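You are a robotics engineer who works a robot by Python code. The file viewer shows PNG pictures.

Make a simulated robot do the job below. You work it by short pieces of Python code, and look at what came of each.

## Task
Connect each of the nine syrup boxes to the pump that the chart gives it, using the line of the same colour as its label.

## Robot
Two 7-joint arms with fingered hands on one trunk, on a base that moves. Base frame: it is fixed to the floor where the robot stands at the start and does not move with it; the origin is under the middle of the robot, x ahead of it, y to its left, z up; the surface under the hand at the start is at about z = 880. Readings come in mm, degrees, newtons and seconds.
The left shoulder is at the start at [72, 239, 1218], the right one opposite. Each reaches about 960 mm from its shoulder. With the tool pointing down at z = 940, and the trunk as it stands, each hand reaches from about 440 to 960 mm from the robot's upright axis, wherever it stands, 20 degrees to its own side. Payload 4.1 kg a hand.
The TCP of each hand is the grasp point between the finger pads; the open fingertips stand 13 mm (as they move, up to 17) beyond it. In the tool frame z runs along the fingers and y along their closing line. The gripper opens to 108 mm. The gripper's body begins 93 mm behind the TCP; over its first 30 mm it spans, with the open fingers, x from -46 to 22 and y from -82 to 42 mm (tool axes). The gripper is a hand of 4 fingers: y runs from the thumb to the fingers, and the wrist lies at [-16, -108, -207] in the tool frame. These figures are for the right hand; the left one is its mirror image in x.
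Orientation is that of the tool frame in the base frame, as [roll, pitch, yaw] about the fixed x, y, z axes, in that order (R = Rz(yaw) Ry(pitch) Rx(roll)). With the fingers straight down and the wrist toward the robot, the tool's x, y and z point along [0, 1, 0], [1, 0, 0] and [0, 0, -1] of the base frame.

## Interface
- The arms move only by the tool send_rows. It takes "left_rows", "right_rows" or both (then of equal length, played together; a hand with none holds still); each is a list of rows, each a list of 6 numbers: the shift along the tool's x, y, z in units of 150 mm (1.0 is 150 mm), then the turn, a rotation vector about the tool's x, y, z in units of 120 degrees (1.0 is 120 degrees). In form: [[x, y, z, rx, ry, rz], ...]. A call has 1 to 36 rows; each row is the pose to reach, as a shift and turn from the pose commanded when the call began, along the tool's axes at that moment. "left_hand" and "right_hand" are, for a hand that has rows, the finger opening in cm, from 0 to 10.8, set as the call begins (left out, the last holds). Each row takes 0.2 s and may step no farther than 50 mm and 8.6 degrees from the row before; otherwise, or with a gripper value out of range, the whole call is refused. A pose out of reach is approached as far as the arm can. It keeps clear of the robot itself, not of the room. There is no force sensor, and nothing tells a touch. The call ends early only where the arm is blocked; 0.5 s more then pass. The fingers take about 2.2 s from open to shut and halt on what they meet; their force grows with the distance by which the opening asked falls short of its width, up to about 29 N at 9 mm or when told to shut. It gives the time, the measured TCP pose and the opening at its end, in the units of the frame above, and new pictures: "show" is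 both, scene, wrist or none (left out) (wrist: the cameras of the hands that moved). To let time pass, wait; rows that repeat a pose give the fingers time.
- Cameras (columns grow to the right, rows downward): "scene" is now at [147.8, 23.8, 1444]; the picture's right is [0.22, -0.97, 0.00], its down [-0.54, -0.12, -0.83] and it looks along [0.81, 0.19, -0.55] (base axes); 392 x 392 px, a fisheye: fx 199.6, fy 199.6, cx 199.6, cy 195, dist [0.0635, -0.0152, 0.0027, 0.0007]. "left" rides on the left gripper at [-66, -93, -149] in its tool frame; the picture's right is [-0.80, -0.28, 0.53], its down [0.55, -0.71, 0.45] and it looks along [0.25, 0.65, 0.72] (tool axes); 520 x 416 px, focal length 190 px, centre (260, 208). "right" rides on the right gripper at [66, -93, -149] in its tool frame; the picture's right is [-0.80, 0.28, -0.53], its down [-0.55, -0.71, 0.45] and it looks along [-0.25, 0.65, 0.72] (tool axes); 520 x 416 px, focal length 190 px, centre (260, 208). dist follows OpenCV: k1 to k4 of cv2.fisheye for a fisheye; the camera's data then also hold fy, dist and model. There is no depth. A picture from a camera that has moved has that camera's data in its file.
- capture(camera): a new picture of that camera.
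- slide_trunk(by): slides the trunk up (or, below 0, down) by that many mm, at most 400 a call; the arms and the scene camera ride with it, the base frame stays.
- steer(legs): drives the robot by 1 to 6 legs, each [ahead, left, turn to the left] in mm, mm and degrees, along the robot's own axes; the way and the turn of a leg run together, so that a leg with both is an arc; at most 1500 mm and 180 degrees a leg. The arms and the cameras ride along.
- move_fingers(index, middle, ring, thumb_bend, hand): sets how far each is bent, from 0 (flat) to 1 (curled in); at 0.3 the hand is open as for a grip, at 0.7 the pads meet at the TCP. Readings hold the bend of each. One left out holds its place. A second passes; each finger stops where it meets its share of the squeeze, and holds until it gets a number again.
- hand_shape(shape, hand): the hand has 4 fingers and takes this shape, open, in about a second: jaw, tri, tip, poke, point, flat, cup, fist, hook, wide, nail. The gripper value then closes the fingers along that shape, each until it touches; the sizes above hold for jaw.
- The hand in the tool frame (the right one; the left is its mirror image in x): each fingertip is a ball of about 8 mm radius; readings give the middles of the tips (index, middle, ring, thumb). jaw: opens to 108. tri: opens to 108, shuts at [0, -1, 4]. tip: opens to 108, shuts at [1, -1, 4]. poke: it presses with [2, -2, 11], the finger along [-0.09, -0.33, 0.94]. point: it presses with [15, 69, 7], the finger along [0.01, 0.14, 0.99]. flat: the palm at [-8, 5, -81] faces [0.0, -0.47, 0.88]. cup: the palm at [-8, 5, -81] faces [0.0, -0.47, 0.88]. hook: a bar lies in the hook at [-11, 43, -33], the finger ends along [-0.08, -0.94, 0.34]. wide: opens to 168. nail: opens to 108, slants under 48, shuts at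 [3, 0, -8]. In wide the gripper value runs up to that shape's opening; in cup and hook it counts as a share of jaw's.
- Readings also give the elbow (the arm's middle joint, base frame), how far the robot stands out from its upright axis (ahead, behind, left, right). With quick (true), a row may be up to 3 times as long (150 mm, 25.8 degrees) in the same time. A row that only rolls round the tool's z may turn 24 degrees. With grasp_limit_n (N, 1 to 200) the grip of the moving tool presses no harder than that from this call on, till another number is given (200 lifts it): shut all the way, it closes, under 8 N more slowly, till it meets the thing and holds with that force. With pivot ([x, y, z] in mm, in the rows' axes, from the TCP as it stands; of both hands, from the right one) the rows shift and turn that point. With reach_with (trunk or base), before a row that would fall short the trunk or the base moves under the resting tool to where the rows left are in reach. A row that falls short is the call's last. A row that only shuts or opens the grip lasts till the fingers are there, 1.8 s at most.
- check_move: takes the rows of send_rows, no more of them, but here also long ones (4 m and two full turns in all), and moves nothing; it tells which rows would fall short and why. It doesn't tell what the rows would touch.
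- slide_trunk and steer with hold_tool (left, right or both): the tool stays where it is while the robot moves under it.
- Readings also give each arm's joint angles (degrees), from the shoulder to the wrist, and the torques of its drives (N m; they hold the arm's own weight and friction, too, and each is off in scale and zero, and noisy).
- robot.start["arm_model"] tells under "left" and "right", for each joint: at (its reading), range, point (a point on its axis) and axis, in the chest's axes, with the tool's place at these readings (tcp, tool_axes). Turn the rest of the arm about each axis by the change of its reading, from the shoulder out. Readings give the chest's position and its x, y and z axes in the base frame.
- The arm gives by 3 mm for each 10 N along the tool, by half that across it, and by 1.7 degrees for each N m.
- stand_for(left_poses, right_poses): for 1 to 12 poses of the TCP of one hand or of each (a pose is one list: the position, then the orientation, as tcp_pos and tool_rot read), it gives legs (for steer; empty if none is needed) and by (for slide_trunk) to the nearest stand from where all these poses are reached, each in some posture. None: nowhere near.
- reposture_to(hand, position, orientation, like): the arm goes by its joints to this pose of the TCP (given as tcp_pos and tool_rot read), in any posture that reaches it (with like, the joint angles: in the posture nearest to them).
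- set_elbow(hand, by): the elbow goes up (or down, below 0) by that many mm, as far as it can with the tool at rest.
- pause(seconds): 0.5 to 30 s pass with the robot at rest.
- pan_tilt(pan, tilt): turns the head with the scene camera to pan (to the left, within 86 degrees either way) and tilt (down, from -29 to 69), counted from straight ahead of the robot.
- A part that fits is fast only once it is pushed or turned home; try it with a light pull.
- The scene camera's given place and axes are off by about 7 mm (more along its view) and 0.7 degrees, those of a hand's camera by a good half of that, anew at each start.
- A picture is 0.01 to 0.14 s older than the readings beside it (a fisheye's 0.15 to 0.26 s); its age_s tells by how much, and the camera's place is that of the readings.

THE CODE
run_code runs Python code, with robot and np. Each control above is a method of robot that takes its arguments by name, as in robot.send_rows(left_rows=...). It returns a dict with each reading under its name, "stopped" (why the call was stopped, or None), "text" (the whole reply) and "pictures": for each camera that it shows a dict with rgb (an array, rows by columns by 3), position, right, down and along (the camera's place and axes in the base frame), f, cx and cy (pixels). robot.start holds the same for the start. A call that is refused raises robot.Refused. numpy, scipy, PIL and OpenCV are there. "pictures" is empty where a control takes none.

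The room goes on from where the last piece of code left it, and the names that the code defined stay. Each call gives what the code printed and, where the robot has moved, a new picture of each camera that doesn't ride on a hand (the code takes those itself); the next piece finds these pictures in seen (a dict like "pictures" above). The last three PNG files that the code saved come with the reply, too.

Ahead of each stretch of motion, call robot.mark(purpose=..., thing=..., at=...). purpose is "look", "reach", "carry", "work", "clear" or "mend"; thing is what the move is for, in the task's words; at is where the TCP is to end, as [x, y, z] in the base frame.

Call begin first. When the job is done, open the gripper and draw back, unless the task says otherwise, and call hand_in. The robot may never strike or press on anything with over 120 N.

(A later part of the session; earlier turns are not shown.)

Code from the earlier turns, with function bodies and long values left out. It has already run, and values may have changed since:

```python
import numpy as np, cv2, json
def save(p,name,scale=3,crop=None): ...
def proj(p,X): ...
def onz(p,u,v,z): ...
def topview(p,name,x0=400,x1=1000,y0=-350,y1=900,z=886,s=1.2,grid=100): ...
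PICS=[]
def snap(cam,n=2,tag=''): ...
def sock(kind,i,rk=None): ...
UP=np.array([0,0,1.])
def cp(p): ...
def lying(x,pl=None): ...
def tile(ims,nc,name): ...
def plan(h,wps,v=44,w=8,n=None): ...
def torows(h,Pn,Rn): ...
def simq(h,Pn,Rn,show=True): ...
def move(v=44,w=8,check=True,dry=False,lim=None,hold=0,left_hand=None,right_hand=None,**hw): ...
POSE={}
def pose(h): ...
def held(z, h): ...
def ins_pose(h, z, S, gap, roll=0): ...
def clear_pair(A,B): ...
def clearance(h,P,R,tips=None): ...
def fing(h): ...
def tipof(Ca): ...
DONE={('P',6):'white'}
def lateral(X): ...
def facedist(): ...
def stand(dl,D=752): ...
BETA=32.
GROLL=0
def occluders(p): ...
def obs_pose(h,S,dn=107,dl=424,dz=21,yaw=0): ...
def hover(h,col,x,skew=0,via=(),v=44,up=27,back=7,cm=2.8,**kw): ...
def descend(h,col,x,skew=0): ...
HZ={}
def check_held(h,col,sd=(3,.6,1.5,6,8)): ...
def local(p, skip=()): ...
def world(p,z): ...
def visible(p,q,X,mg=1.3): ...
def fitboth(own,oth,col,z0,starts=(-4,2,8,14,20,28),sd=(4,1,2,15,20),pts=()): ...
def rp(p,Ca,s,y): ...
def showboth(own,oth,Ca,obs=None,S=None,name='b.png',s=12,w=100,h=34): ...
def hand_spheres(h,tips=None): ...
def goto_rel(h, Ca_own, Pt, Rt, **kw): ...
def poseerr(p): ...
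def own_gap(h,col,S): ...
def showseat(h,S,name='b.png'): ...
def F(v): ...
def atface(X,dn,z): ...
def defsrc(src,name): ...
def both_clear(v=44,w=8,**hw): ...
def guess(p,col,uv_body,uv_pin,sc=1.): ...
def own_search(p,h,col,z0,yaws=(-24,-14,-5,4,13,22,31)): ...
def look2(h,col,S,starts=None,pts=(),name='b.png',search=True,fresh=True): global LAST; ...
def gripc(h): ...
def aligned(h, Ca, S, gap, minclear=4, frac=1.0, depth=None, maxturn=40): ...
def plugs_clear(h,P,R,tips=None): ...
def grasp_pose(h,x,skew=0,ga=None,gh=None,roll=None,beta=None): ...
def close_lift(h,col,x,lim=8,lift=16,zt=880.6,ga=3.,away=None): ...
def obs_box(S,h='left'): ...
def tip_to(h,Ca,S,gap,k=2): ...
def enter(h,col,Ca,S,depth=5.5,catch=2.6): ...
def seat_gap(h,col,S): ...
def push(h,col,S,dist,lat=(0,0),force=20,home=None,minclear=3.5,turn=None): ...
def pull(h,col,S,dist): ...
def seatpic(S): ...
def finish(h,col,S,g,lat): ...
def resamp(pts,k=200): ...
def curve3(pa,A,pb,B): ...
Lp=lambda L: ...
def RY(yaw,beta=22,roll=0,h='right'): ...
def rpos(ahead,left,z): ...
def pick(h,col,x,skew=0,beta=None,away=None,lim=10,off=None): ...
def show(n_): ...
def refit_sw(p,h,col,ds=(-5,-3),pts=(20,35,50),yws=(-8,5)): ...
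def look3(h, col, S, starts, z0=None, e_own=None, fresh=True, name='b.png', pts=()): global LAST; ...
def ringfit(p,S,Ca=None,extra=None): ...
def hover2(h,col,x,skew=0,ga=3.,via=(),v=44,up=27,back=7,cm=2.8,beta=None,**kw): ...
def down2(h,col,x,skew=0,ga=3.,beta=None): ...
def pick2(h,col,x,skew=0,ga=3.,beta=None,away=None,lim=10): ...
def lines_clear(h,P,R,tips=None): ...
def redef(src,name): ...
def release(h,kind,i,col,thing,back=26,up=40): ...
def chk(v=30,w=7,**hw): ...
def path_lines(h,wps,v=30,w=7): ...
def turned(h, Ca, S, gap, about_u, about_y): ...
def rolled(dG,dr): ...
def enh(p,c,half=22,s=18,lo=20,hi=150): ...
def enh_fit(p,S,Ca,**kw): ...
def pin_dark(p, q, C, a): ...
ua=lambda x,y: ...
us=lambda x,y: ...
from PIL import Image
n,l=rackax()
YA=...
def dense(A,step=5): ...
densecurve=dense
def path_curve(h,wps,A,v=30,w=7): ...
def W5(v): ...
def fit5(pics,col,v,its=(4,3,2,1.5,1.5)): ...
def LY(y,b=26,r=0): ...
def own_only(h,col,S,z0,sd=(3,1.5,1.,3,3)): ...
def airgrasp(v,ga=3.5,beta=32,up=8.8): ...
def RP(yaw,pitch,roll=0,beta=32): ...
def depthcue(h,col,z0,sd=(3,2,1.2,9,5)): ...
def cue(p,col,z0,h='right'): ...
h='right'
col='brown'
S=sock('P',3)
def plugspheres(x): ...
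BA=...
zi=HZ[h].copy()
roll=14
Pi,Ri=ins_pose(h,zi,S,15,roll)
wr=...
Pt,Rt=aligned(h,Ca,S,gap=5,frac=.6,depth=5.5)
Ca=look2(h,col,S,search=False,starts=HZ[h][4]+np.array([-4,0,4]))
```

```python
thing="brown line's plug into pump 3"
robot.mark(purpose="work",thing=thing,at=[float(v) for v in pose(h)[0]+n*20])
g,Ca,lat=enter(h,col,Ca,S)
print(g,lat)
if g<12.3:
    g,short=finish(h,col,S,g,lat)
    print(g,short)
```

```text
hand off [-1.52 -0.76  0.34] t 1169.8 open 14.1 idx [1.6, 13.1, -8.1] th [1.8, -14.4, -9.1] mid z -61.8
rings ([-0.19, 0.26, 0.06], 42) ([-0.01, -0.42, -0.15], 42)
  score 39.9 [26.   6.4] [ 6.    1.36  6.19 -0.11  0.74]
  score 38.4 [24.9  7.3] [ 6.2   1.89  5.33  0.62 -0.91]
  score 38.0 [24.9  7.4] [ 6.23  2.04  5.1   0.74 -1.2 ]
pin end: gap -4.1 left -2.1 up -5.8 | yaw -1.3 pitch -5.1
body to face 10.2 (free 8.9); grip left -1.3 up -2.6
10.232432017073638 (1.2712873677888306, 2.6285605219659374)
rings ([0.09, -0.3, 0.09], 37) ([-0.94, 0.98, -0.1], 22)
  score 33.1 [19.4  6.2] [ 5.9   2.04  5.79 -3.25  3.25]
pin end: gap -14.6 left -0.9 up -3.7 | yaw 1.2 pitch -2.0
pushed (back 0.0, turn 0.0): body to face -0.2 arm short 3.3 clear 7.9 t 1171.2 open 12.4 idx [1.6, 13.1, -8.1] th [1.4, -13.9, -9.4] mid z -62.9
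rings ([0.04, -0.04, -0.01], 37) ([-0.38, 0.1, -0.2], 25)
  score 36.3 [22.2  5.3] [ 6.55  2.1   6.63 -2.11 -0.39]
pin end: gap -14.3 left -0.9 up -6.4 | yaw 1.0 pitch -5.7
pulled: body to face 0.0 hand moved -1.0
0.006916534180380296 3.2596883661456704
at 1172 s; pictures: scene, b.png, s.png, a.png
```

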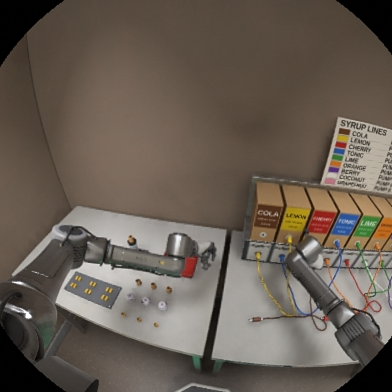

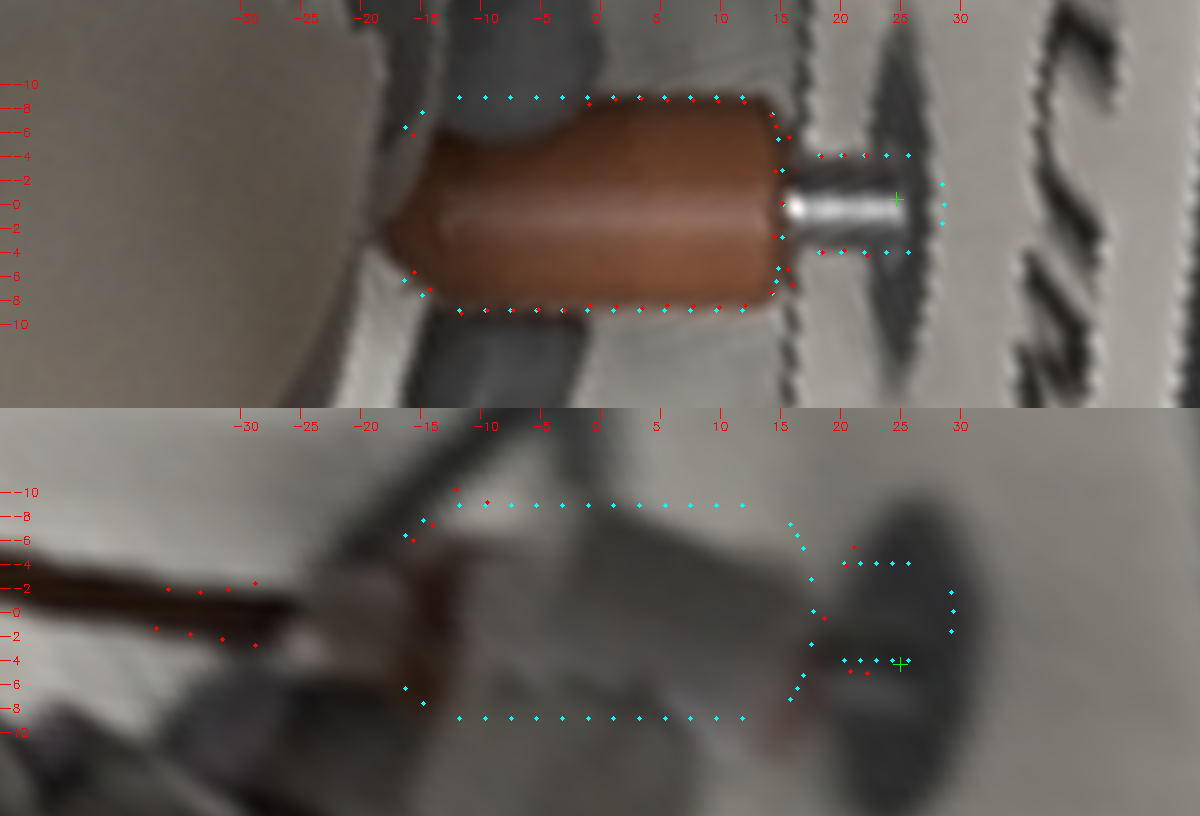

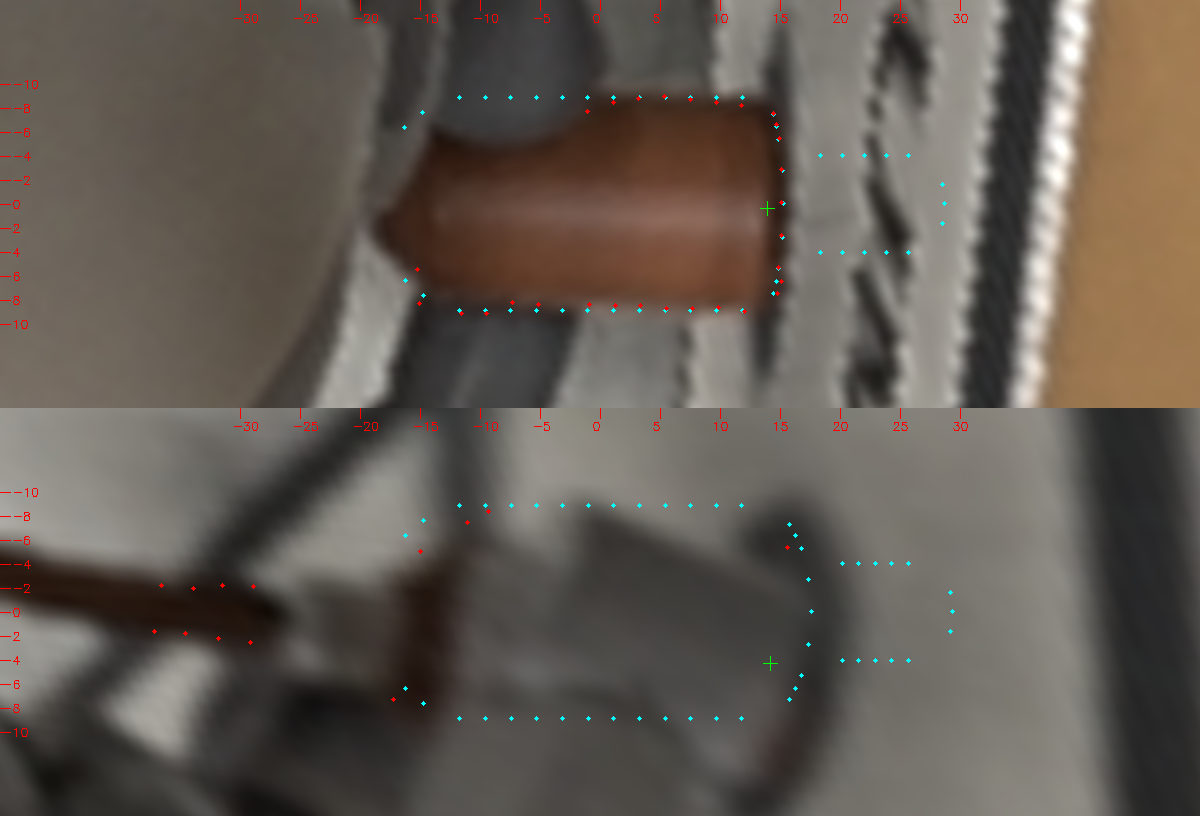

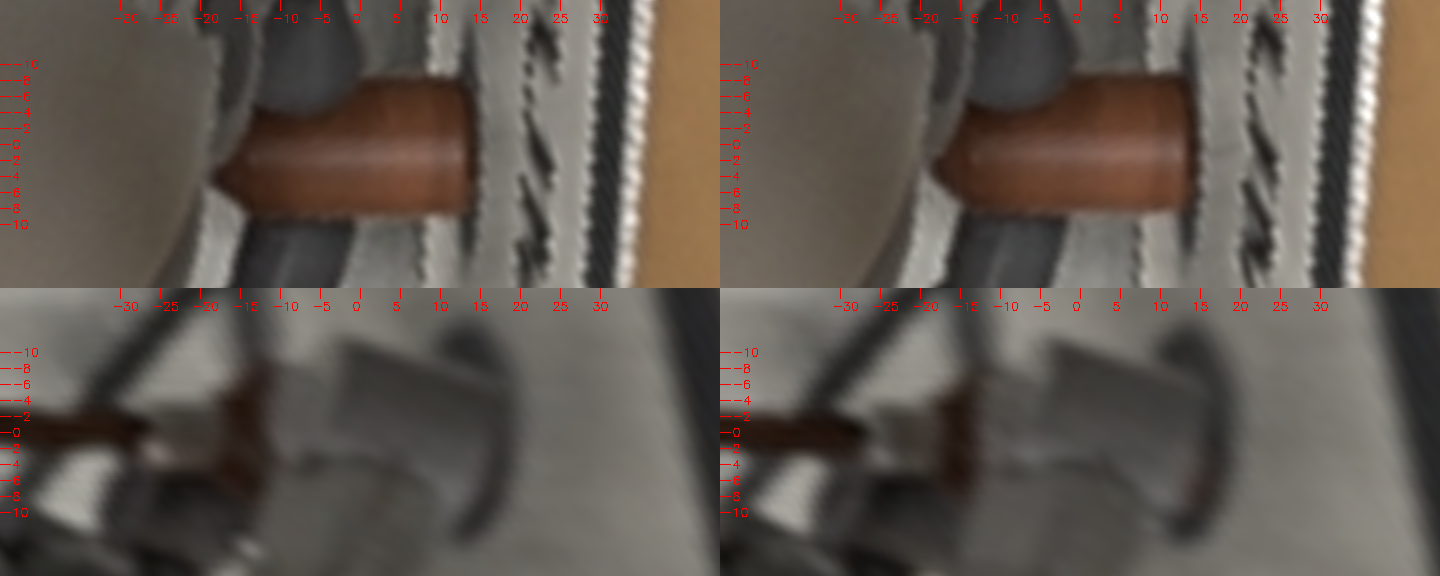

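```python
wrel=release(h,'P',3,'brown',thing,back=22,up=38)
print(DONE)
```

```text
right opening 27.6 tips [[1.0, 21.9, -6.6], [-9.0, -4.0, -52.0], [-27.2, -7.5, -61.4], [0.2, -20.8, -8.3]] t 1173.5
{('P', 6): 'white', ('P', 9): 'purple', ('P', 7): 'green', ('P', 8): 'pink', ('B', 8): 'white', ('B', 9): 'pink', ('B', 7): 'purple', ('B', 6): 'orange', ('P', 4): 'orange', ('P', 5): 'red', ('B', 4): 'blue', ('P', 1): 'yellow', ('B', 2): 'yellow', ('P', 2): 'blue', ('B', 5): 'green', ('P', 3): 'brown'}
        for k in range(2):
            pa=snap(h,1,'own '+col); pb=snap(o,1,'side '+col); pa2=snap(h,1,'own '+col)
            if np.abs(cv2.GaussianBlur(pa['rgb'][200:300,200:320].astype(float)/pa['rgb'][200:300,200:320].mean()-pa2['rgb'][200:300,200:320]/pa2['rgb'][200:300,200:320].mean(),(0,0),1)).max()<.2: break
        local(pa2); local(pb)
    else: pa2,pb=LAST
    z0=HZ[h].copy()
    if search: sc,z0,_,_=own_search(pa2,h,col,z0); print('own %.1f'%sc,z0)
    c_,a_=held(z0,h); Pq,Rq=picpose(pa2); Cq=(Pq+Rq@c_,Rq@a_); pb['occ']=occluders(pa2); print('rings',ringfit(pa2,S,Cq),ringfit(pb,S,Cq))
    Ca,obs=fitboth(pa2,pb,col,z0,starts=starts if starts is not None else z0[4]+np.arange(-15,21,5),pts=pts); report(*Ca,S); showboth(pa2,pb,Ca,obs,S,name)
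    LAST=(pa2,pb); return Ca

at 1173 s; pictures: scene
```

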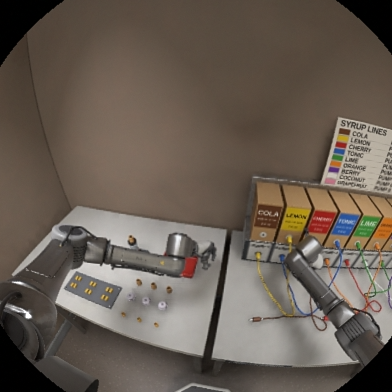

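```python
ps=snap('scene',3,'scene'); pl_=snap('left',3,'left')
```

```text
at 1173 s; pictures: none, as the robot has not moved
```

```python
print(local(ps),local(pl_))
save(ps,'s.png',7,(230,220,392,380))
topview(cp(ps),'t.png',400,960,150,900,s=1.6,grid=50)
save(pl_,'l.png',2)
```

```text
(['B1'], [-0.11, -0.03, 0.04, 0.02, -0.05, 0.0], 0.03) 0
at 1173 s; pictures: s.png, t.png, l.png
```

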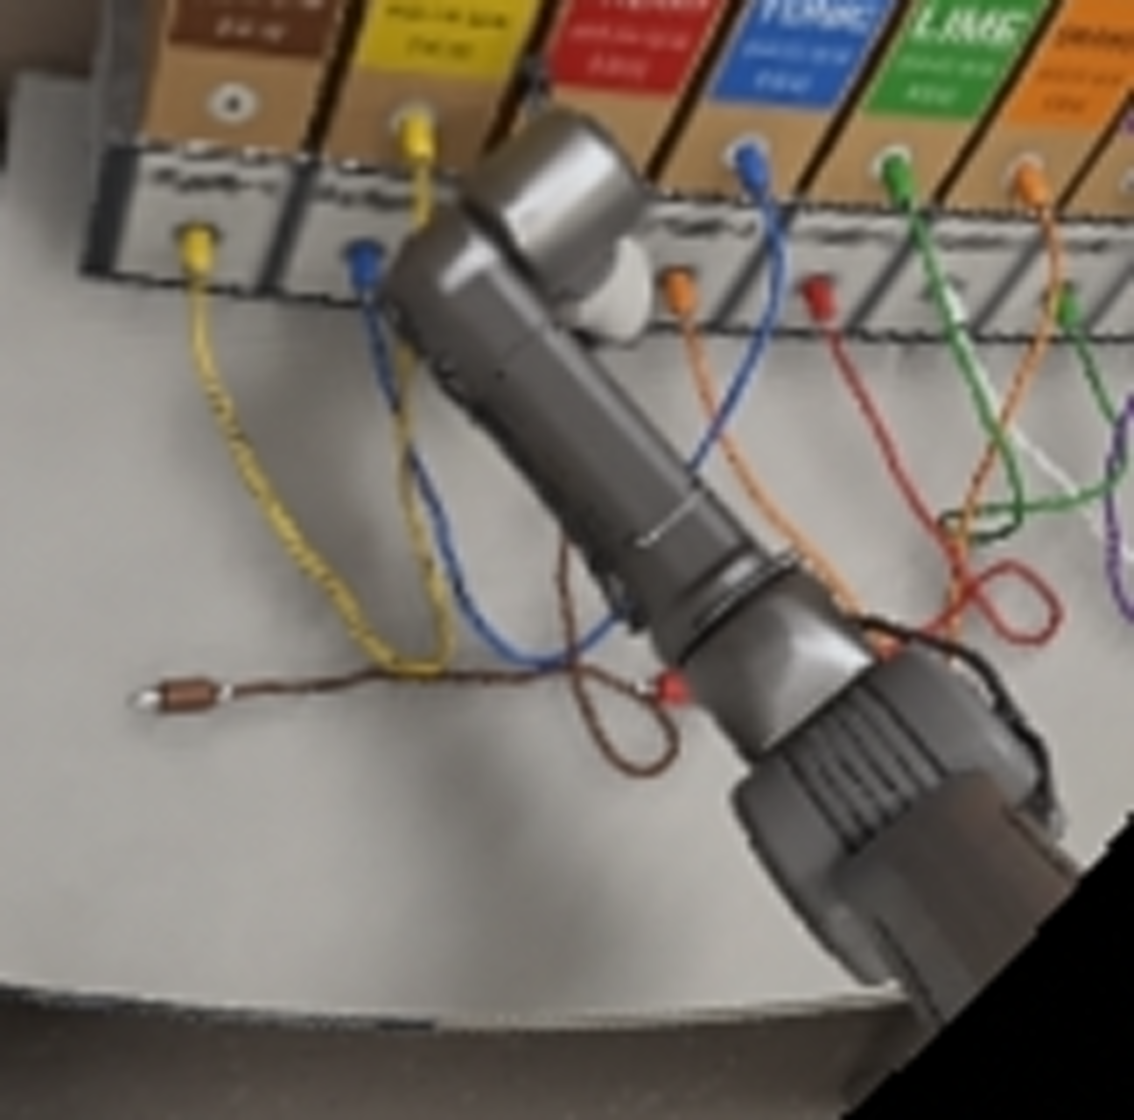

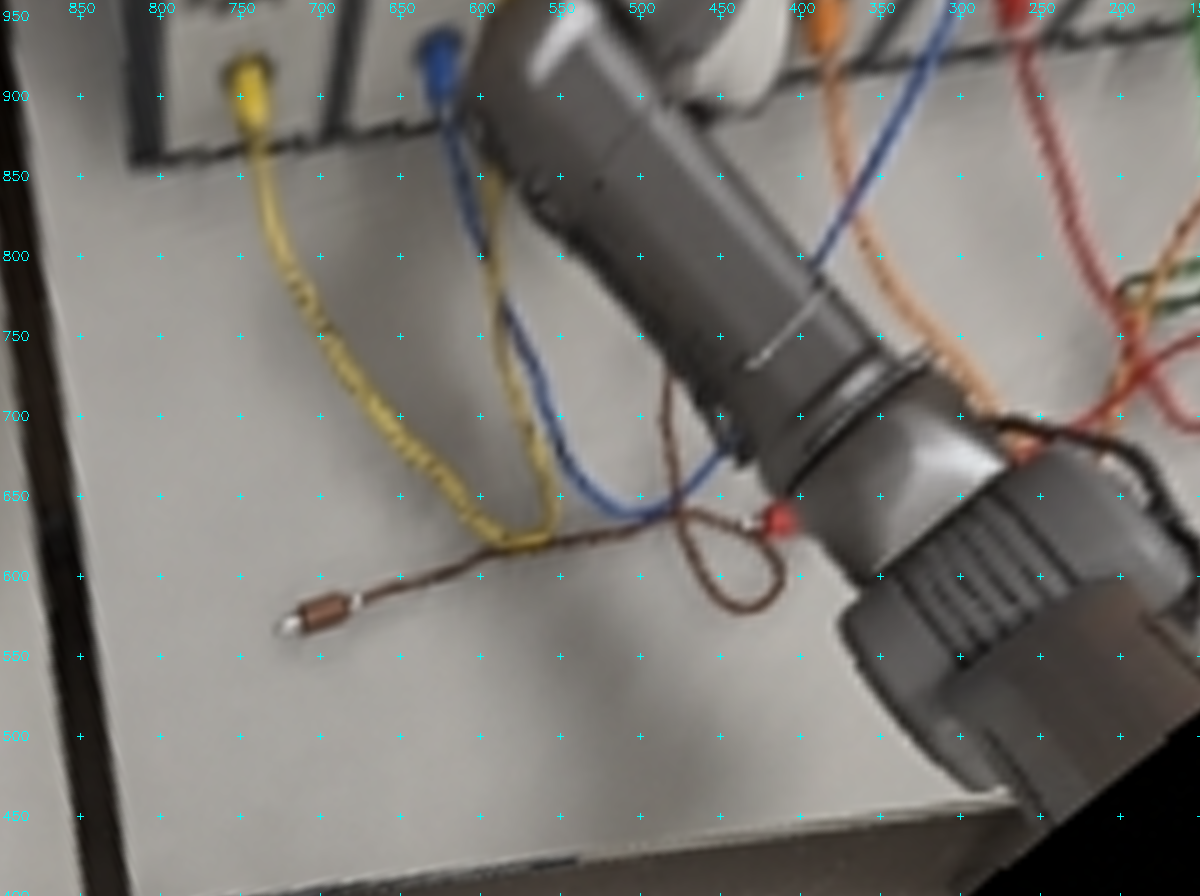

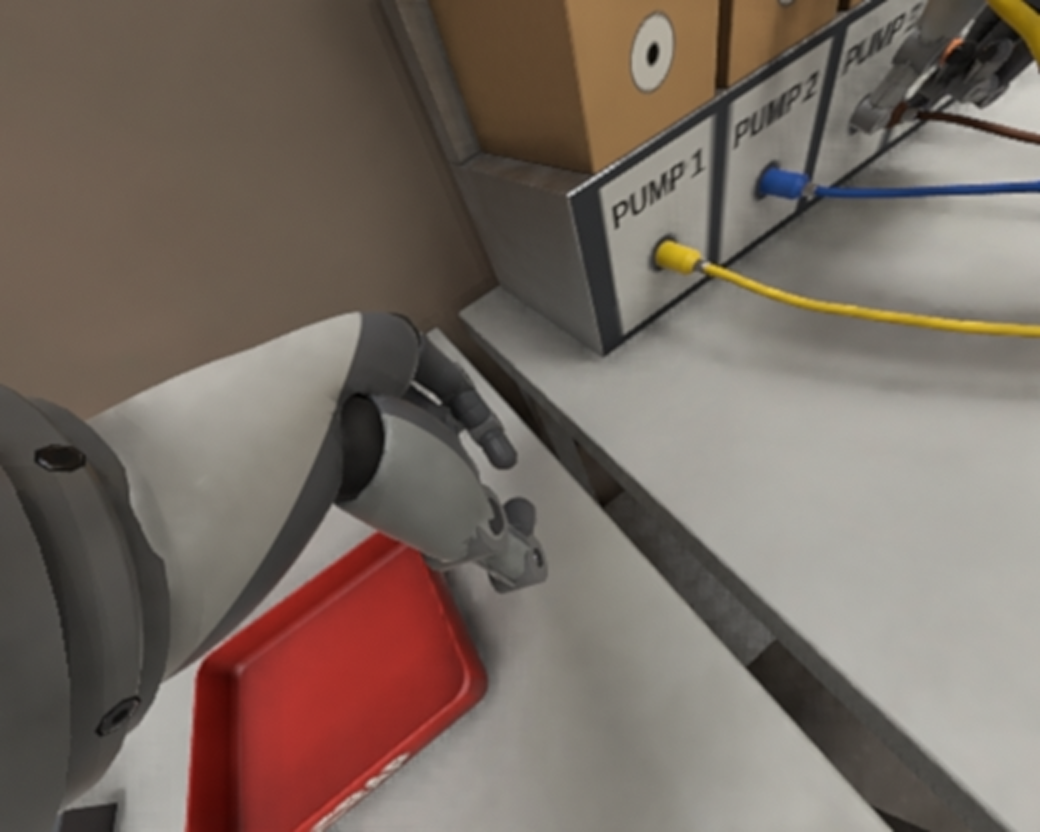

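```python
print(np.round(YA)); print(np.round(BA)); print('BETA',BETA,'GROLL',GROLL)
x=guess(ps,'brown',(230+190/7,220+695/7),(230+145/7,220+700/7),1.)
im=cv2.resize(ps['rgb'][220:380,230:392],None,fx=7,fy=7,interpolation=cv2.INTER_CUBIC).copy()
for A,c_ in ((YA,(255,0,255)),(BA,(0,255,255))):
    for u in proj(cp(ps),densecurve(A))[::3]: cv2.circle(im,(int((u[0]-230+.5)*7),int((u[1]-220+.5)*7)),2,c_,-1)
Image.fromarray(im).save('s.png')
print(pose('right'),pose('left'))
```

```text
[[ 860.  633. 1058.]
 [ 828.  624. 1047.]
 [ 806.  619. 1032.]
 [ 776.  618. 1010.]
 [ 743.  616.  983.]
 [ 715.  612.  956.]
 [ 688.  606.  926.]
 [ 660.  598.  902.]
 [ 630.  585.  888.]
 [ 603.  592.  890.]
 [ 604.  617.  912.]
 [ 615.  636.  924.]
 [ 637.  647.  916.]
 [ 654.  670.  924.]
 [ 684.  690.  925.]
 [ 718.  714.  940.]]
[[ 868.  409. 1058.]
 [ 835.  410. 1048.]
 [ 800.  415. 1022.]
 [ 770.  420.  985.]
 [ 745.  425.  945.]
 [ 715.  432.  910.]
 [ 680.  440.  890.]
 [ 645.  465.  886.]
 [ 632.  495.  900.]
 [ 655.  535.  915.]
 [ 700.  560.  915.]
 [ 760.  595.  920.]
 [ 820.  622.  935.]]
BETA 32.0 GROLL 0
brown [576.53 696.92  96.36] rms 0.54 lateral [-118.  477.] face 293
    if nail: S_+=[(tp[3]+np.array([-1,-27,-8.]),9.5),(tp[3]+np.array([-1,-25,-22.]),11)]
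    return np.array([np.array(c)*m for c,r in S_]),np.array([r for c,r in S_],float)

        if clearance(h,G+Y@(P-G)+n*home,Y@R)[0]>=minclear and min(plugs_clear(h,G+Y@(P-G)+n*home,Y@R).values(),default=99)>=7: break
    else: raise RuntimeError('no room')
    k=max(2,int(np.ceil(dist/3.5))); f=np.linspace(0,1,k+1)[1:]; Pn=[];Rn=[]
    for x in f:
        Y=rodr(yax,sg*np.radians(back*min(1,x*dist/max(home,1))))@rodr(u,np.radians(turn*np.clip((x-.2)/.5,0,1))); Pn.append(G+Y@(P-G)+n*dist*x+(D-n*dist)*min(1,2.5*x)); Rn.append(Y@R)
    upd(robot.send_rows(**{h+'_rows':torows(h,Pn,Rn),h+'_hand':0,'grasp_limit_n':force}))
    Pm,Rm=pose(h); HZ[h][3:]=toheld(h,Pm,Rm,Pm,n)[3:]; HZ[h][0]-=1; short=float((Pn[-1]-Pm)@n)
    g=seat_gap(h,col,S)
    print('pushed (back %.1f, turn %.1f): body to face %.1f arm short %.1f clear %.1f'%(back,turn,g,short,clearance(h,*pose(h))[0]),fing(h)); return g,short

(array([874.6 , 526.83, 931.94]), array([[ 0.9 ,  0.09,  0.42],
       [-0.02, -0.97,  0.25],
       [ 0.43, -0.24, -0.87]])) (array([732.72, 934.49, 959.12]), array([[ 0.14,  0.99, -0.  ],
       [ 0.96, -0.13, -0.26],
       [-0.26,  0.03, -0.96]]))
at 1173 s; pictures: s.png
```

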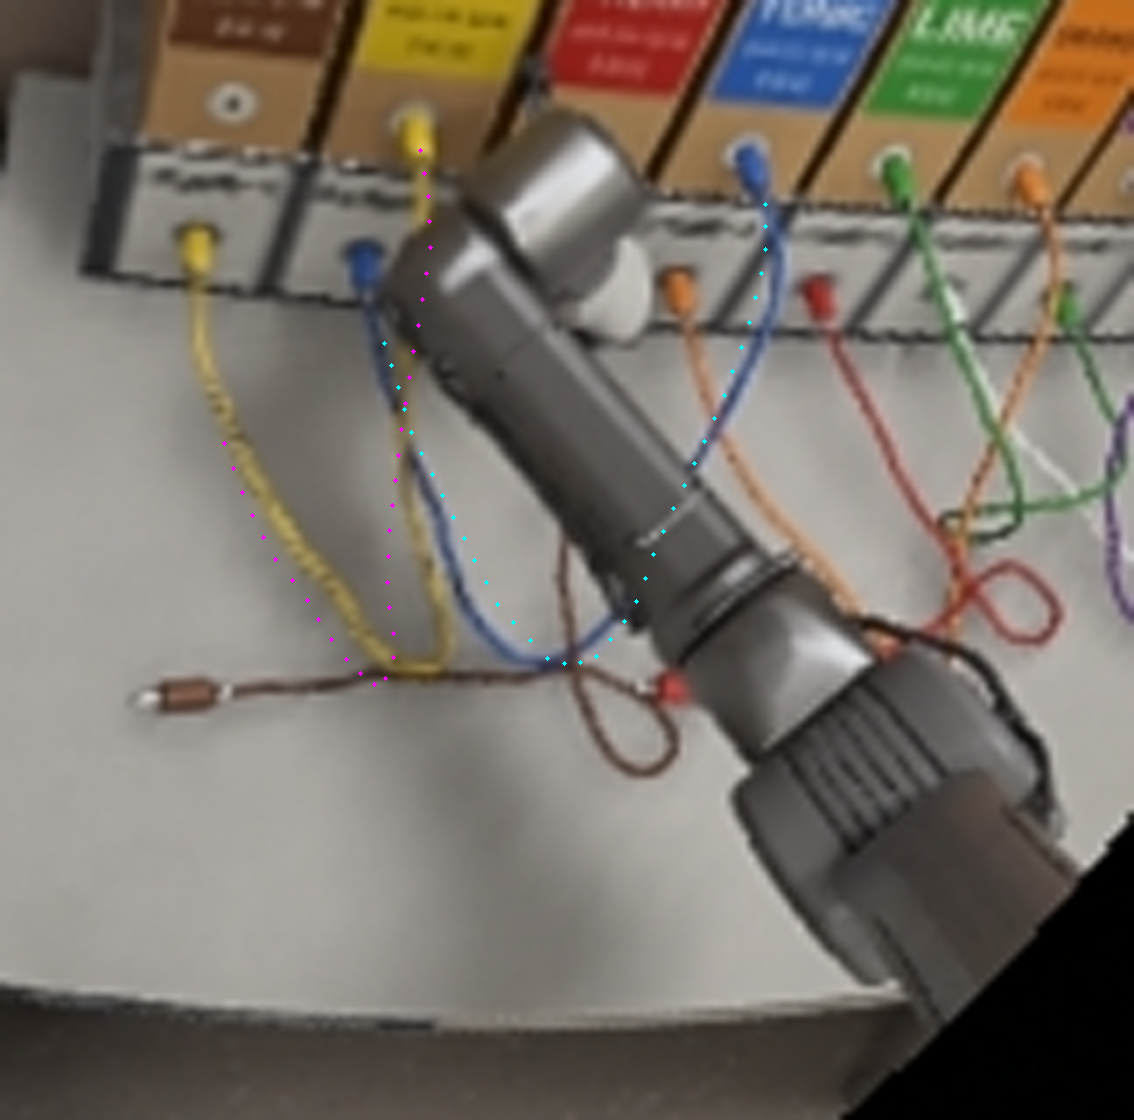

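```python
def reproj(p,uvz,x0=230,y0=220,s=7):
    return np.array([onz(cp(p),x0+u/s-.5,y0+v/s-.5,z) for u,v,z in uvz])
YA2=np.vstack([YA[:3],reproj(ps,[(405,440,985),(412,520,950),(432,575,920),(447,630,895),(425,670,888),(385,660,892),(340,600,905),(290,540,915),(240,455,925),(205,370,932),(200,290,938)])]); print(np.round(YA2))
BA2=np.vstack([BA[:1],reproj(ps,[(778,245,1048),(765,330,1020),(735,400,985),(695,470,950),(660,550,915),(615,620,890),(550,662,886),(490,640,892),(450,570,905),(420,470,920),(385,370,930),(370,300,938)])]); print(np.round(BA2))
YA,BA=YA2,BA2
x=np.array([577,698,108.]); sk=0
for sk in (0,-8):
    Pg,Rg=grasp_pose(h,x,sk,ga=3); a=lying(x)[1]
    P0,R0=pose(h)
    via=wrel+[(np.array([770,515,1010.]),RY(15,32,10)),(np.array([660,540,1020.]),RY(45,30,5)),(np.array([590,645,980.]),RY(88,32,0))]
    wps=via+[(Pg+[0,0,27]-a*7,Rg),(Pg,Rg)]
    print(sk,chk(36,7.5,right=wps)); print('Y',path_curve(h,wps,YA,36,7.5)); print('B',path_curve(h,wps,BA,36,7.5)); print(path_lines(h,wps,36,7.5)); both_clear(36,7.5,right=wps)
simq(h,*plan(h,wps,36,7.5))
```

```text
[[ 860.  633. 1058.]
 [ 828.  624. 1047.]
 [ 806.  619. 1032.]
 [ 707.  616.  985.]
 [ 679.  600.  950.]
 [ 665.  577.  920.]
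 [ 645.  558.  895.]
 [ 621.  567.  888.]
 [ 621.  592.  892.]
 [ 646.  625.  905.]
 [ 672.  660.  915.]
 [ 716.  698.  925.]
 [ 766.  728.  932.]
 [ 822.  741.  938.]]
[[ 868.  409. 1058.]
 [ 846.  400. 1048.]
 [ 803.  402. 1020.]
 [ 776.  410.  985.]
 [ 747.  423.  950.]
 [ 710.  432.  915.]
 [ 673.  452.  890.]
 [ 641.  491.  886.]
 [ 645.  531.  892.]
 [ 679.  562.  905.]
 [ 734.  588.  920.]
 [ 796.  617.  930.]
 [ 843.  632.  938.]]
0 19 rows: every row is in reach
Y [52, 59, 52, 51, 55, 60, 68, 79, 84, 73, 61, 54, 48, 52, 62, 54, 37, 26, 20]
B [45, 42, 49, 52, 62, 76, 91, 108, 112, 103, 98, 98, 100, 106, 105, 97, 91, 83, 80]
{'P3': 19.4}
arms, rack, table, plugs: [[278, 279, 274, 275, 282, 292, 304, 316, 315, 309, 304, 302, 300, 299, 285, 269, 252, 243, 244], [17, 44, 76, 104, 128, 147, 167, 186, 201, 206, 212, 218, 224, 231, 237, 237, 235, 233, 233], [62, 86, 102, 118, 126, 129, 132, 135, 135, 129, 122, 116, 110, 103, 92, 66, 40, 10, -2], [12, 34, 58, 87, 112, 131, 150, 167, 181, 181, 180, 181, 186, 194, 201, 200, 195, 192, 192]]
-8 18 rows: every row is in reach
Y [53, 59, 51, 51, 56, 62, 71, 82, 83, 68, 58, 50, 49, 58, 58, 40, 28, 22]
B [45, 43, 50, 53, 65, 79, 95, 113, 108, 100, 97, 99, 103, 107, 99, 92, 85, 82]
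{'P3': 19.6}
arms, rack, table, plugs: [[278, 279, 274, 275, 283, 295, 308, 316, 312, 307, 303, 301, 300, 291, 276, 257, 248, 249], [17, 46, 79, 108, 132, 152, 172, 192, 203, 208, 214, 220, 227, 235, 237, 238, 239, 240], [62, 87, 103, 120, 127, 130, 133, 136, 133, 126, 120, 113, 107, 100, 73, 43, 10, -2], [12, 36, 61, 92, 115, 135, 154, 173, 182, 180, 180, 183, 190, 199, 201, 197, 197, 199]]
0 [867.15 520.59 948.88] [ 33.24  20.31 -26.74  69.14   0.24 -83.7  130.18] 0 0 elbow [ 438.76  459.87 1135.  ]
3 [ 779.33  514.93 1005.23] [ 17.26  11.85 -12.1   97.07 -16.92 -89.06 109.89] 0 0 elbow [ 338.98  479.31 1071.16]
6 [ 696.83  531.63 1016.65] [  4.58  12.52 -12.89 115.91 -12.84 -84.8   89.06] 0 0 elbow [ 254.89  458.02 1049.56]
9 [ 640.61  569.09 1008.92] [ -3.43  20.06 -18.84 124.99  -2.55 -75.67  77.66] 0 0 elbow [ 203.81  404.33 1057.12]
12 [604.59 623.12 988.33] [ -5.15  29.3  -27.13 125.96   7.84 -61.9   68.77] 0 0 elbow [ 196.98  350.04 1079.4 ]
15 [582.71 678.27 923.97] [ -1.19  33.65 -37.82 116.5   15.75 -46.43  58.8 ] 0 0 elbow [ 223.93  332.02 1091.31]
17 [578.29 695.24 879.6 ] [ -0.12  31.72 -41.25 108.97  15.71 -40.03  56.14] 0 0 elbow [ 228.55  345.27 1084.5 ]
at 1173 s; pictures: scene
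```

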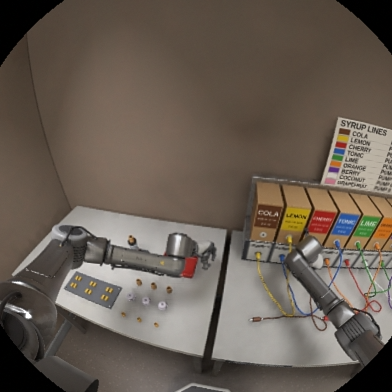

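```python
S=sock('B',1); Po,Ro=obs_pose('left',S,dn=107,dl=205,dz=-30); print(Po)
sk=-4
Pg,Rg=grasp_pose(h,x,sk,ga=3)
robot.mark(purpose="reach",thing="brown line's second plug",at=F(Pg))
x,im,p=hover2(h,col,x,sk,ga=3,via=via,v=36,w=7.5,left=[(Po,Ro)])
local(p); save(p,'r.png',2); tile([im],1,'a.png')
```

```text
[ 732.99  937.8  1029.42]
right at [579.7  686.5  907.88] off [-0.57 -2.04  1.28] 0.1 deg open 26.6 q [ 16  50 -64 111   5 -30  88] elbow z 1172.1
left at [ 733.17  934.75 1031.37] off [ 0.18 -3.05  1.95] 0.3 deg open 19.2 q [ 61  51 -88 103  29 -38  86] elbow z 1333.0
plug [573.48 698.37 108.49] rms 0.53 moved [-3.52  0.37  0.49]
at 1178 s; pictures: scene, r.png, a.png
```

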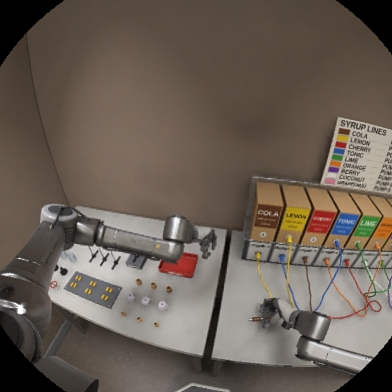

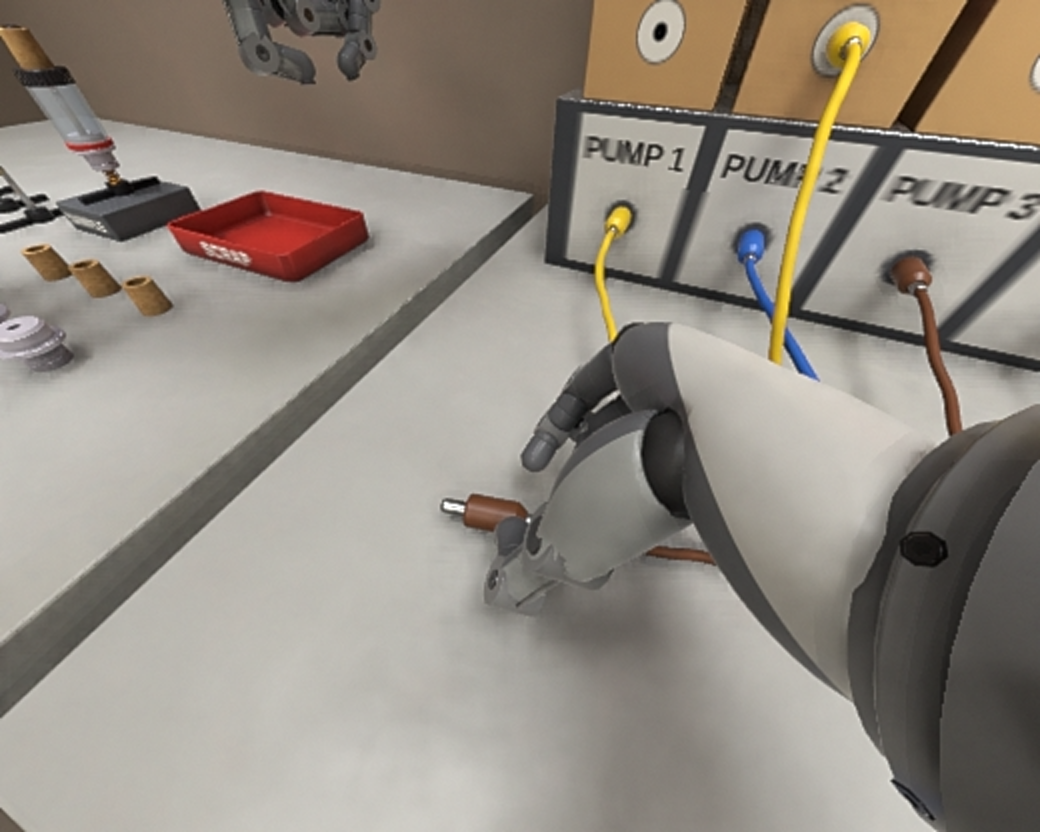

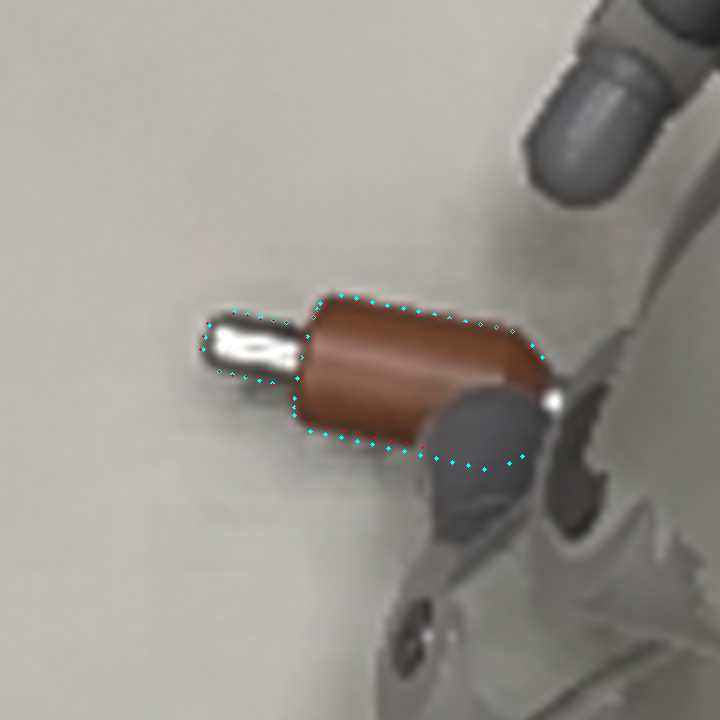

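```python
ps=snap('scene',3,'scene'); print(local(ps)); save(ps,'s.png',7,(230,220,392,380))
pl_=snap('left',2,'left'); print(local(pl_)); save(pl_,'l.png',2)
zi=np.array([5.5,0,7,-4,0.])
for roll in (30,45,56):
    Pi,Ri=ins_pose(h,zi,S,15,roll); Pe,Re=ins_pose(h,zi,S,-14,roll)
    c,r=hand_spheres(h,[[1.6,13.1,-8.1],[-9,-4,-52],[-27,-7.5,-61],[1.5,-14,-9]]); D=densecurve(YA)
    print(roll,Pi,clearance(h,Pe,Re),lines_clear(h,Pe,Re),lines_clear(h,Pi,Ri),plugs_clear(h,Pe,Re),[int(clear_pair((P_+c@R_.T,r),(D,np.full(len(D),2.5)))) for P_,R_ in ((Pi,Ri),(Pe,Re))])
```

```text
(['B1', 'B3'], [-0.11, -0.06, 0.04, 0.02, -0.05, -0.01], 0.04)
(['B1'], [-0.3, 0.12, 0.18, -0.03, -0.05, -0.02], 0.02)
30 [ 818.01  746.21 1053.55] (np.float64(13.8), np.float64(160.0)) {} {} {} [64, 56]
45 [ 817.83  747.59 1054.74] (np.float64(13.8), np.float64(149.8)) {'B2': 38.6} {} {'B2': 37.9} [53, 46]
56 [ 817.72  748.38 1055.82] (np.float64(13.8), np.float64(143.2)) {'B2': 26.8} {'B2': 34.8} {'B2': 33.4} [49, 39]
at 1178 s; pictures: s.png, l.png
```

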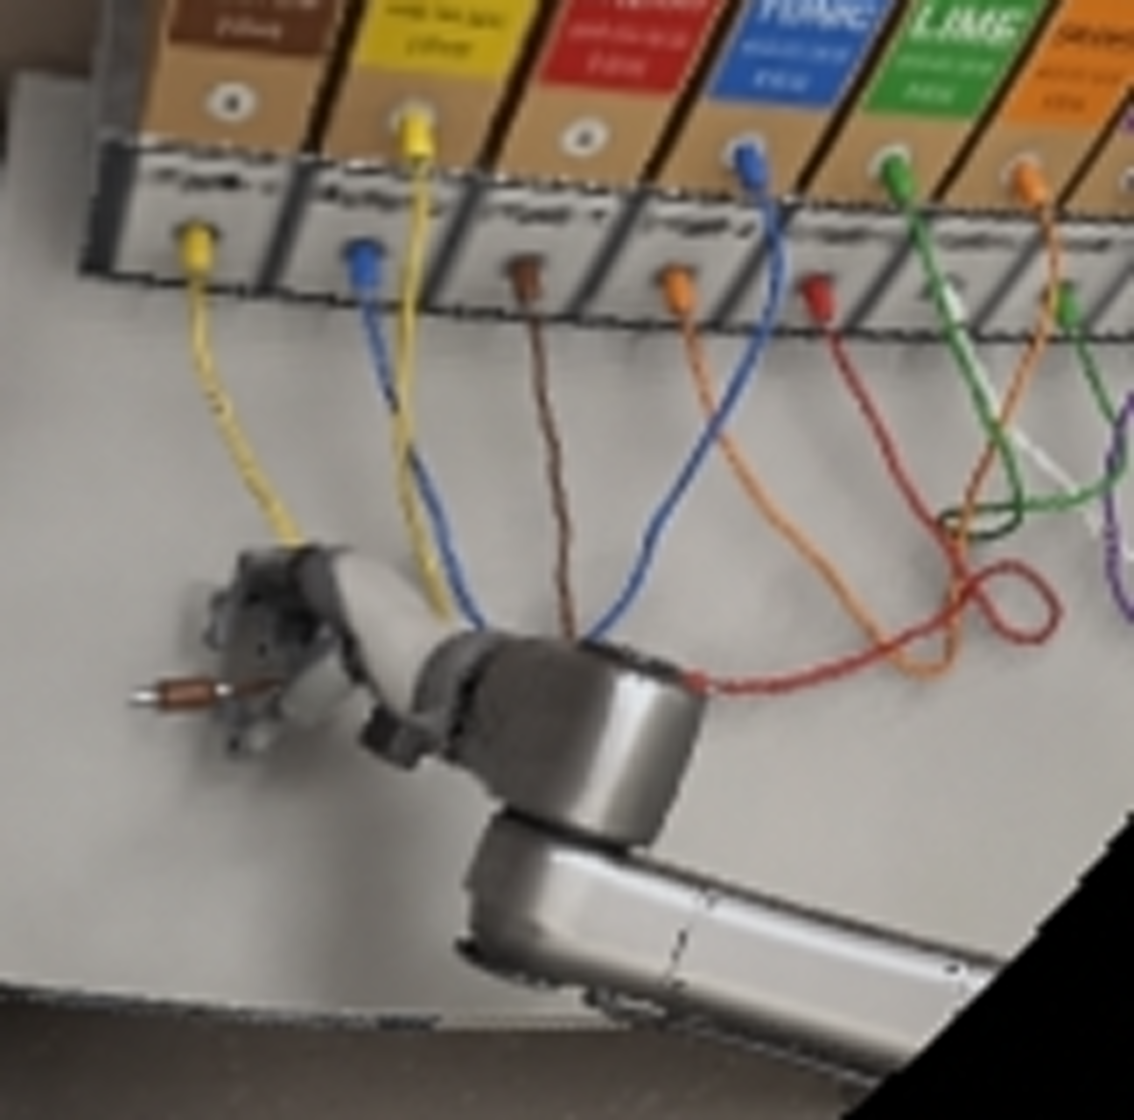

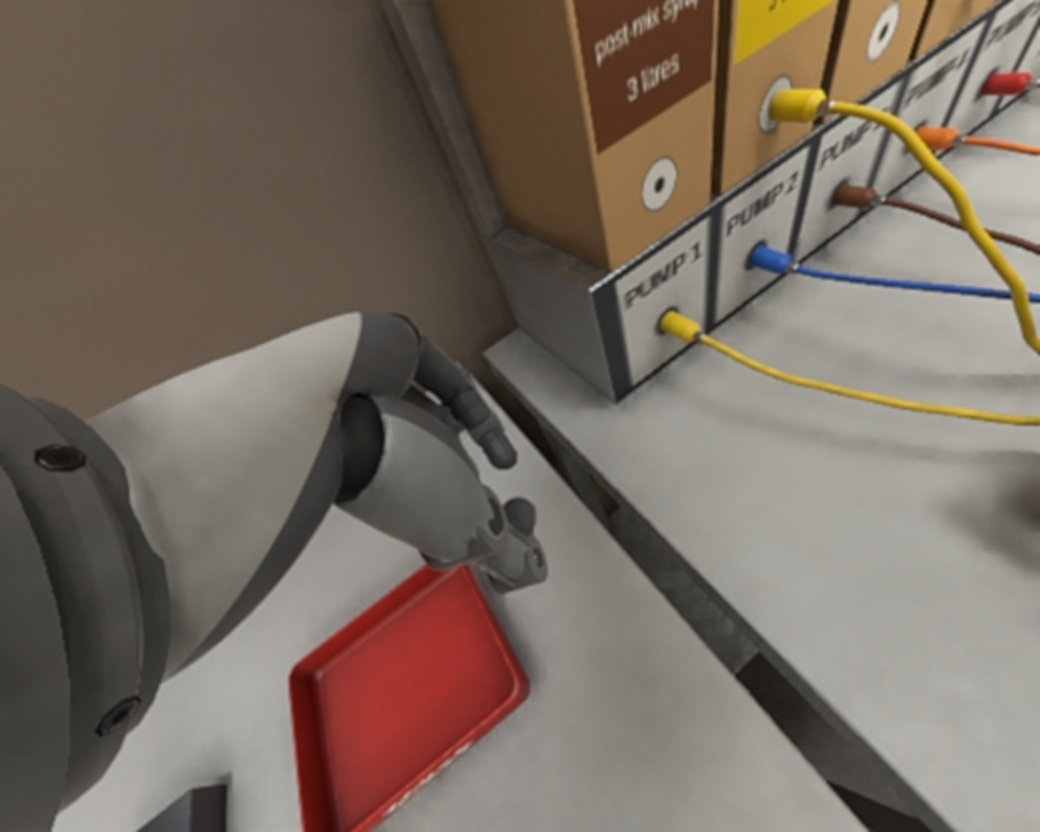

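```python
Pg,Rg=grasp_pose(h,x,sk,ga=3); roll=52
Pi,Ri=ins_pose(h,zi,S,15,roll)
cv=[(np.array([572,690,965.]),RY(92,30,8)),(np.array([620,715,1035.]),RY(62,28,25)),(np.array([715,735,1062.]),RY(28,30,44))]
wps=[(Pg,Rg),(Pg+[0,0,16],Rg)]+cv+[(Pi,Ri)]
print(chk(32,7,right=wps)); print('Y',path_curve(h,wps,YA,32,7)); both_clear(32,7,right=wps)
print(robot.check_move(right_rows=torows(h,*plan(h,wps,32,7)))['text'])
```

```text
19 rows: every row is in reach
Y [28, 41, 60, 76, 80, 83, 86, 87, 87, 83, 80, 78, 76, 74, 71, 63, 57, 52, 50]
arms, rack, table, plugs: [[273, 265, 260, 254, 234, 216, 201, 190, 185, 188, 191, 184, 179, 177, 173, 161, 154, 153, 154], [239, 241, 244, 243, 234, 224, 216, 208, 199, 188, 175, 163, 151, 139, 122, 100, 78, 53, 43], [11, 27, 57, 84, 97, 109, 122, 135, 146, 148, 150, 152, 154, 156, 156, 153, 150, 147, 145], [198, 200, 202, 203, 194, 187, 181, 173, 165, 153, 142, 131, 121, 112, 99, 81, 65, 52, 48]]
every row is in reach
right fingertips at the last pose, as now bent (base frame): [[816.0, 733.0, 1044.0], [787.0, 721.0, 1085.0], [767.0, 723.0, 1088.0], [813.0, 759.0, 1079.0]]
at 1178 s; pictures: scene
```

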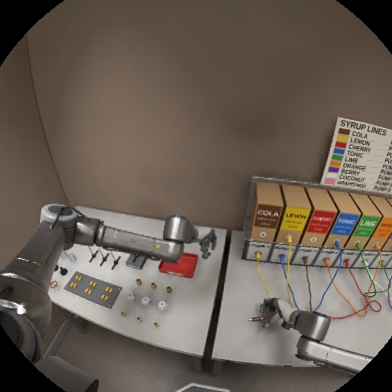

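```python
robot.mark(purpose="reach",thing="brown line's second plug",at=F(Pg))
x=pick2(h,col,x,sk,ga=3,lim=10,away=np.array([-2,-4,0.]))
try: print('cue',cue(PICS[-1],col,HZ[h]))
except Exception as e: print(e)
```

```text
right at [573.82 697.16 881.86] off [-0.79  1.57  2.26] 0.3 deg open 26.7 q [ 14  47 -64 106   3 -28  86] elbow z 1153.5
plug [573.59 699.92 110.88] rms 0.47 in tool [ 2.76  0.47  7.33 -6.2  -0.22] t 1178.7 open 26.7 idx [1.2, 20.8, -6.9] th [-0.4, -22.4, -8.9] mid z -51.2
[574.86 696.11 880.49] t 1180.4 open 16.0 idx [2.9, 13.8, -8.2] th [0.5, -15.6, -9.3] mid z -59.7
lay [ 4.02 -0.26  8.7  -6.39 -0.14] gripped [ 3.3  -0.8   7.9  -6.63 -0.22] 0.49
right at [572.52 693.54 894.37] off [-0.33  1.43 -2.12] 0.3 deg open 15.5 q [ 14  48 -64 109   4 -30  87] elbow z 1156.3
t 1182.3 open 15.5 idx [2.5, 14.2, -8.1] th [1.1, -16.3, -9.0] mid z -61.4
lifted [ 3.52 -0.3   7.21 -5.    0.35] 0.50
795 lifted brown 1182.3 [ 3.9   0.21  5.58 -4.18  1.42] 0.38 | apart 30.5 open 15.5 | deeper 0.3
cue None
at 1182 s; pictures: scene, a.png
```

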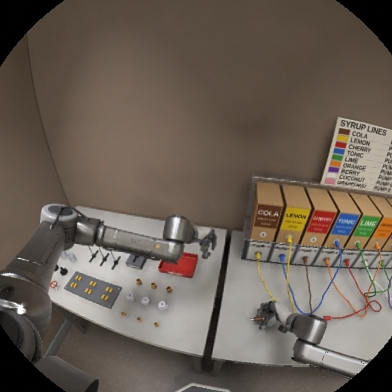

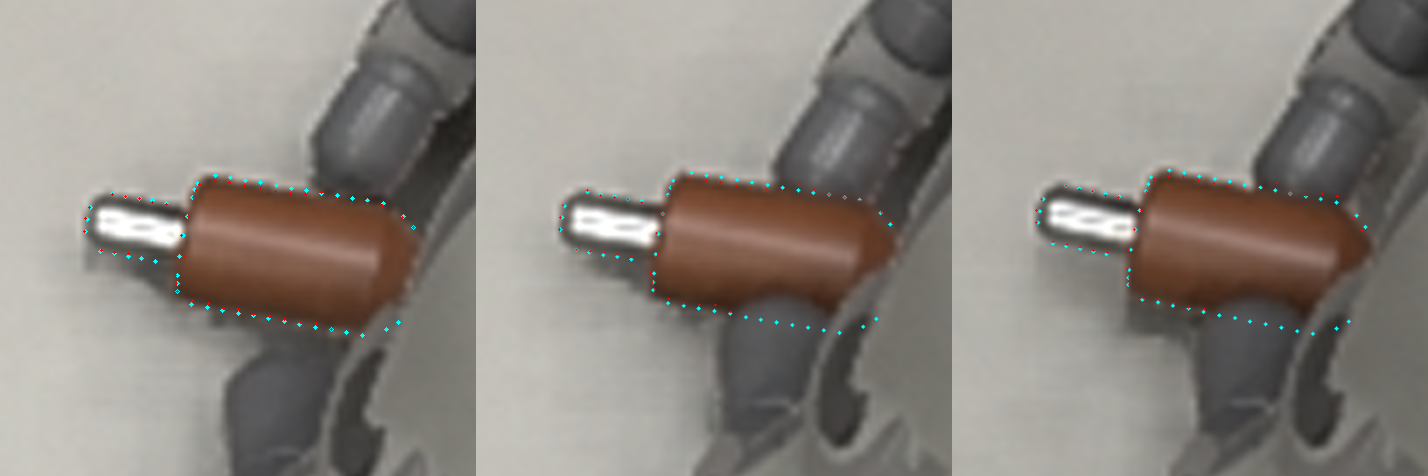

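```python
zi=np.array([HZ[h][0],0,7,-4,0.]); Pi,Ri=ins_pose(h,zi,S,16,roll)
robot.mark(purpose="carry",thing="brown line's plug to the cola box",at=F(Pi))
move(right=cv+[(Pi,Ri)],v=32,w=7,right_hand=0,lim=12); print(fing(h))
Ca=look2(h,col,S,starts=np.arange(-30,31,10))
save(LAST[1],'l.png',2)
```

```text
right at [ 818.65  749.91 1054.74] off [-0.08  1.75 -0.56] 0.5 deg open 15.0 q [ 36  18 -31  94  27 -90 158] elbow z 1139.3
t 1186.6 open 15.0 idx [2.9, 12.8, -7.7] th [1.2, -15.4, -9.9] mid z -62.7
own 20.7 [  4.46  -0.16   4.36 -10.25   0.27]
rings ([-0.01, -0.24, -0.63], 48) ([0.03, 0.09, -0.83], 42)
  score 54.9 [22.3 15. ] [  3.68  -1.78   7.26 -10.91   1.06]
  score 40.2 [24.1  8.1] [  3.74  -0.43   5.42  -2.22 -14.92]
  score 38.0 [23.2  7.7] [  3.38  -0.94   6.24  -0.44 -17.24]
pin end: gap 16.1 left 5.2 up 4.2 | yaw 3.5 pitch 6.2
at 1192 s; pictures: scene, b.png, l.png
```

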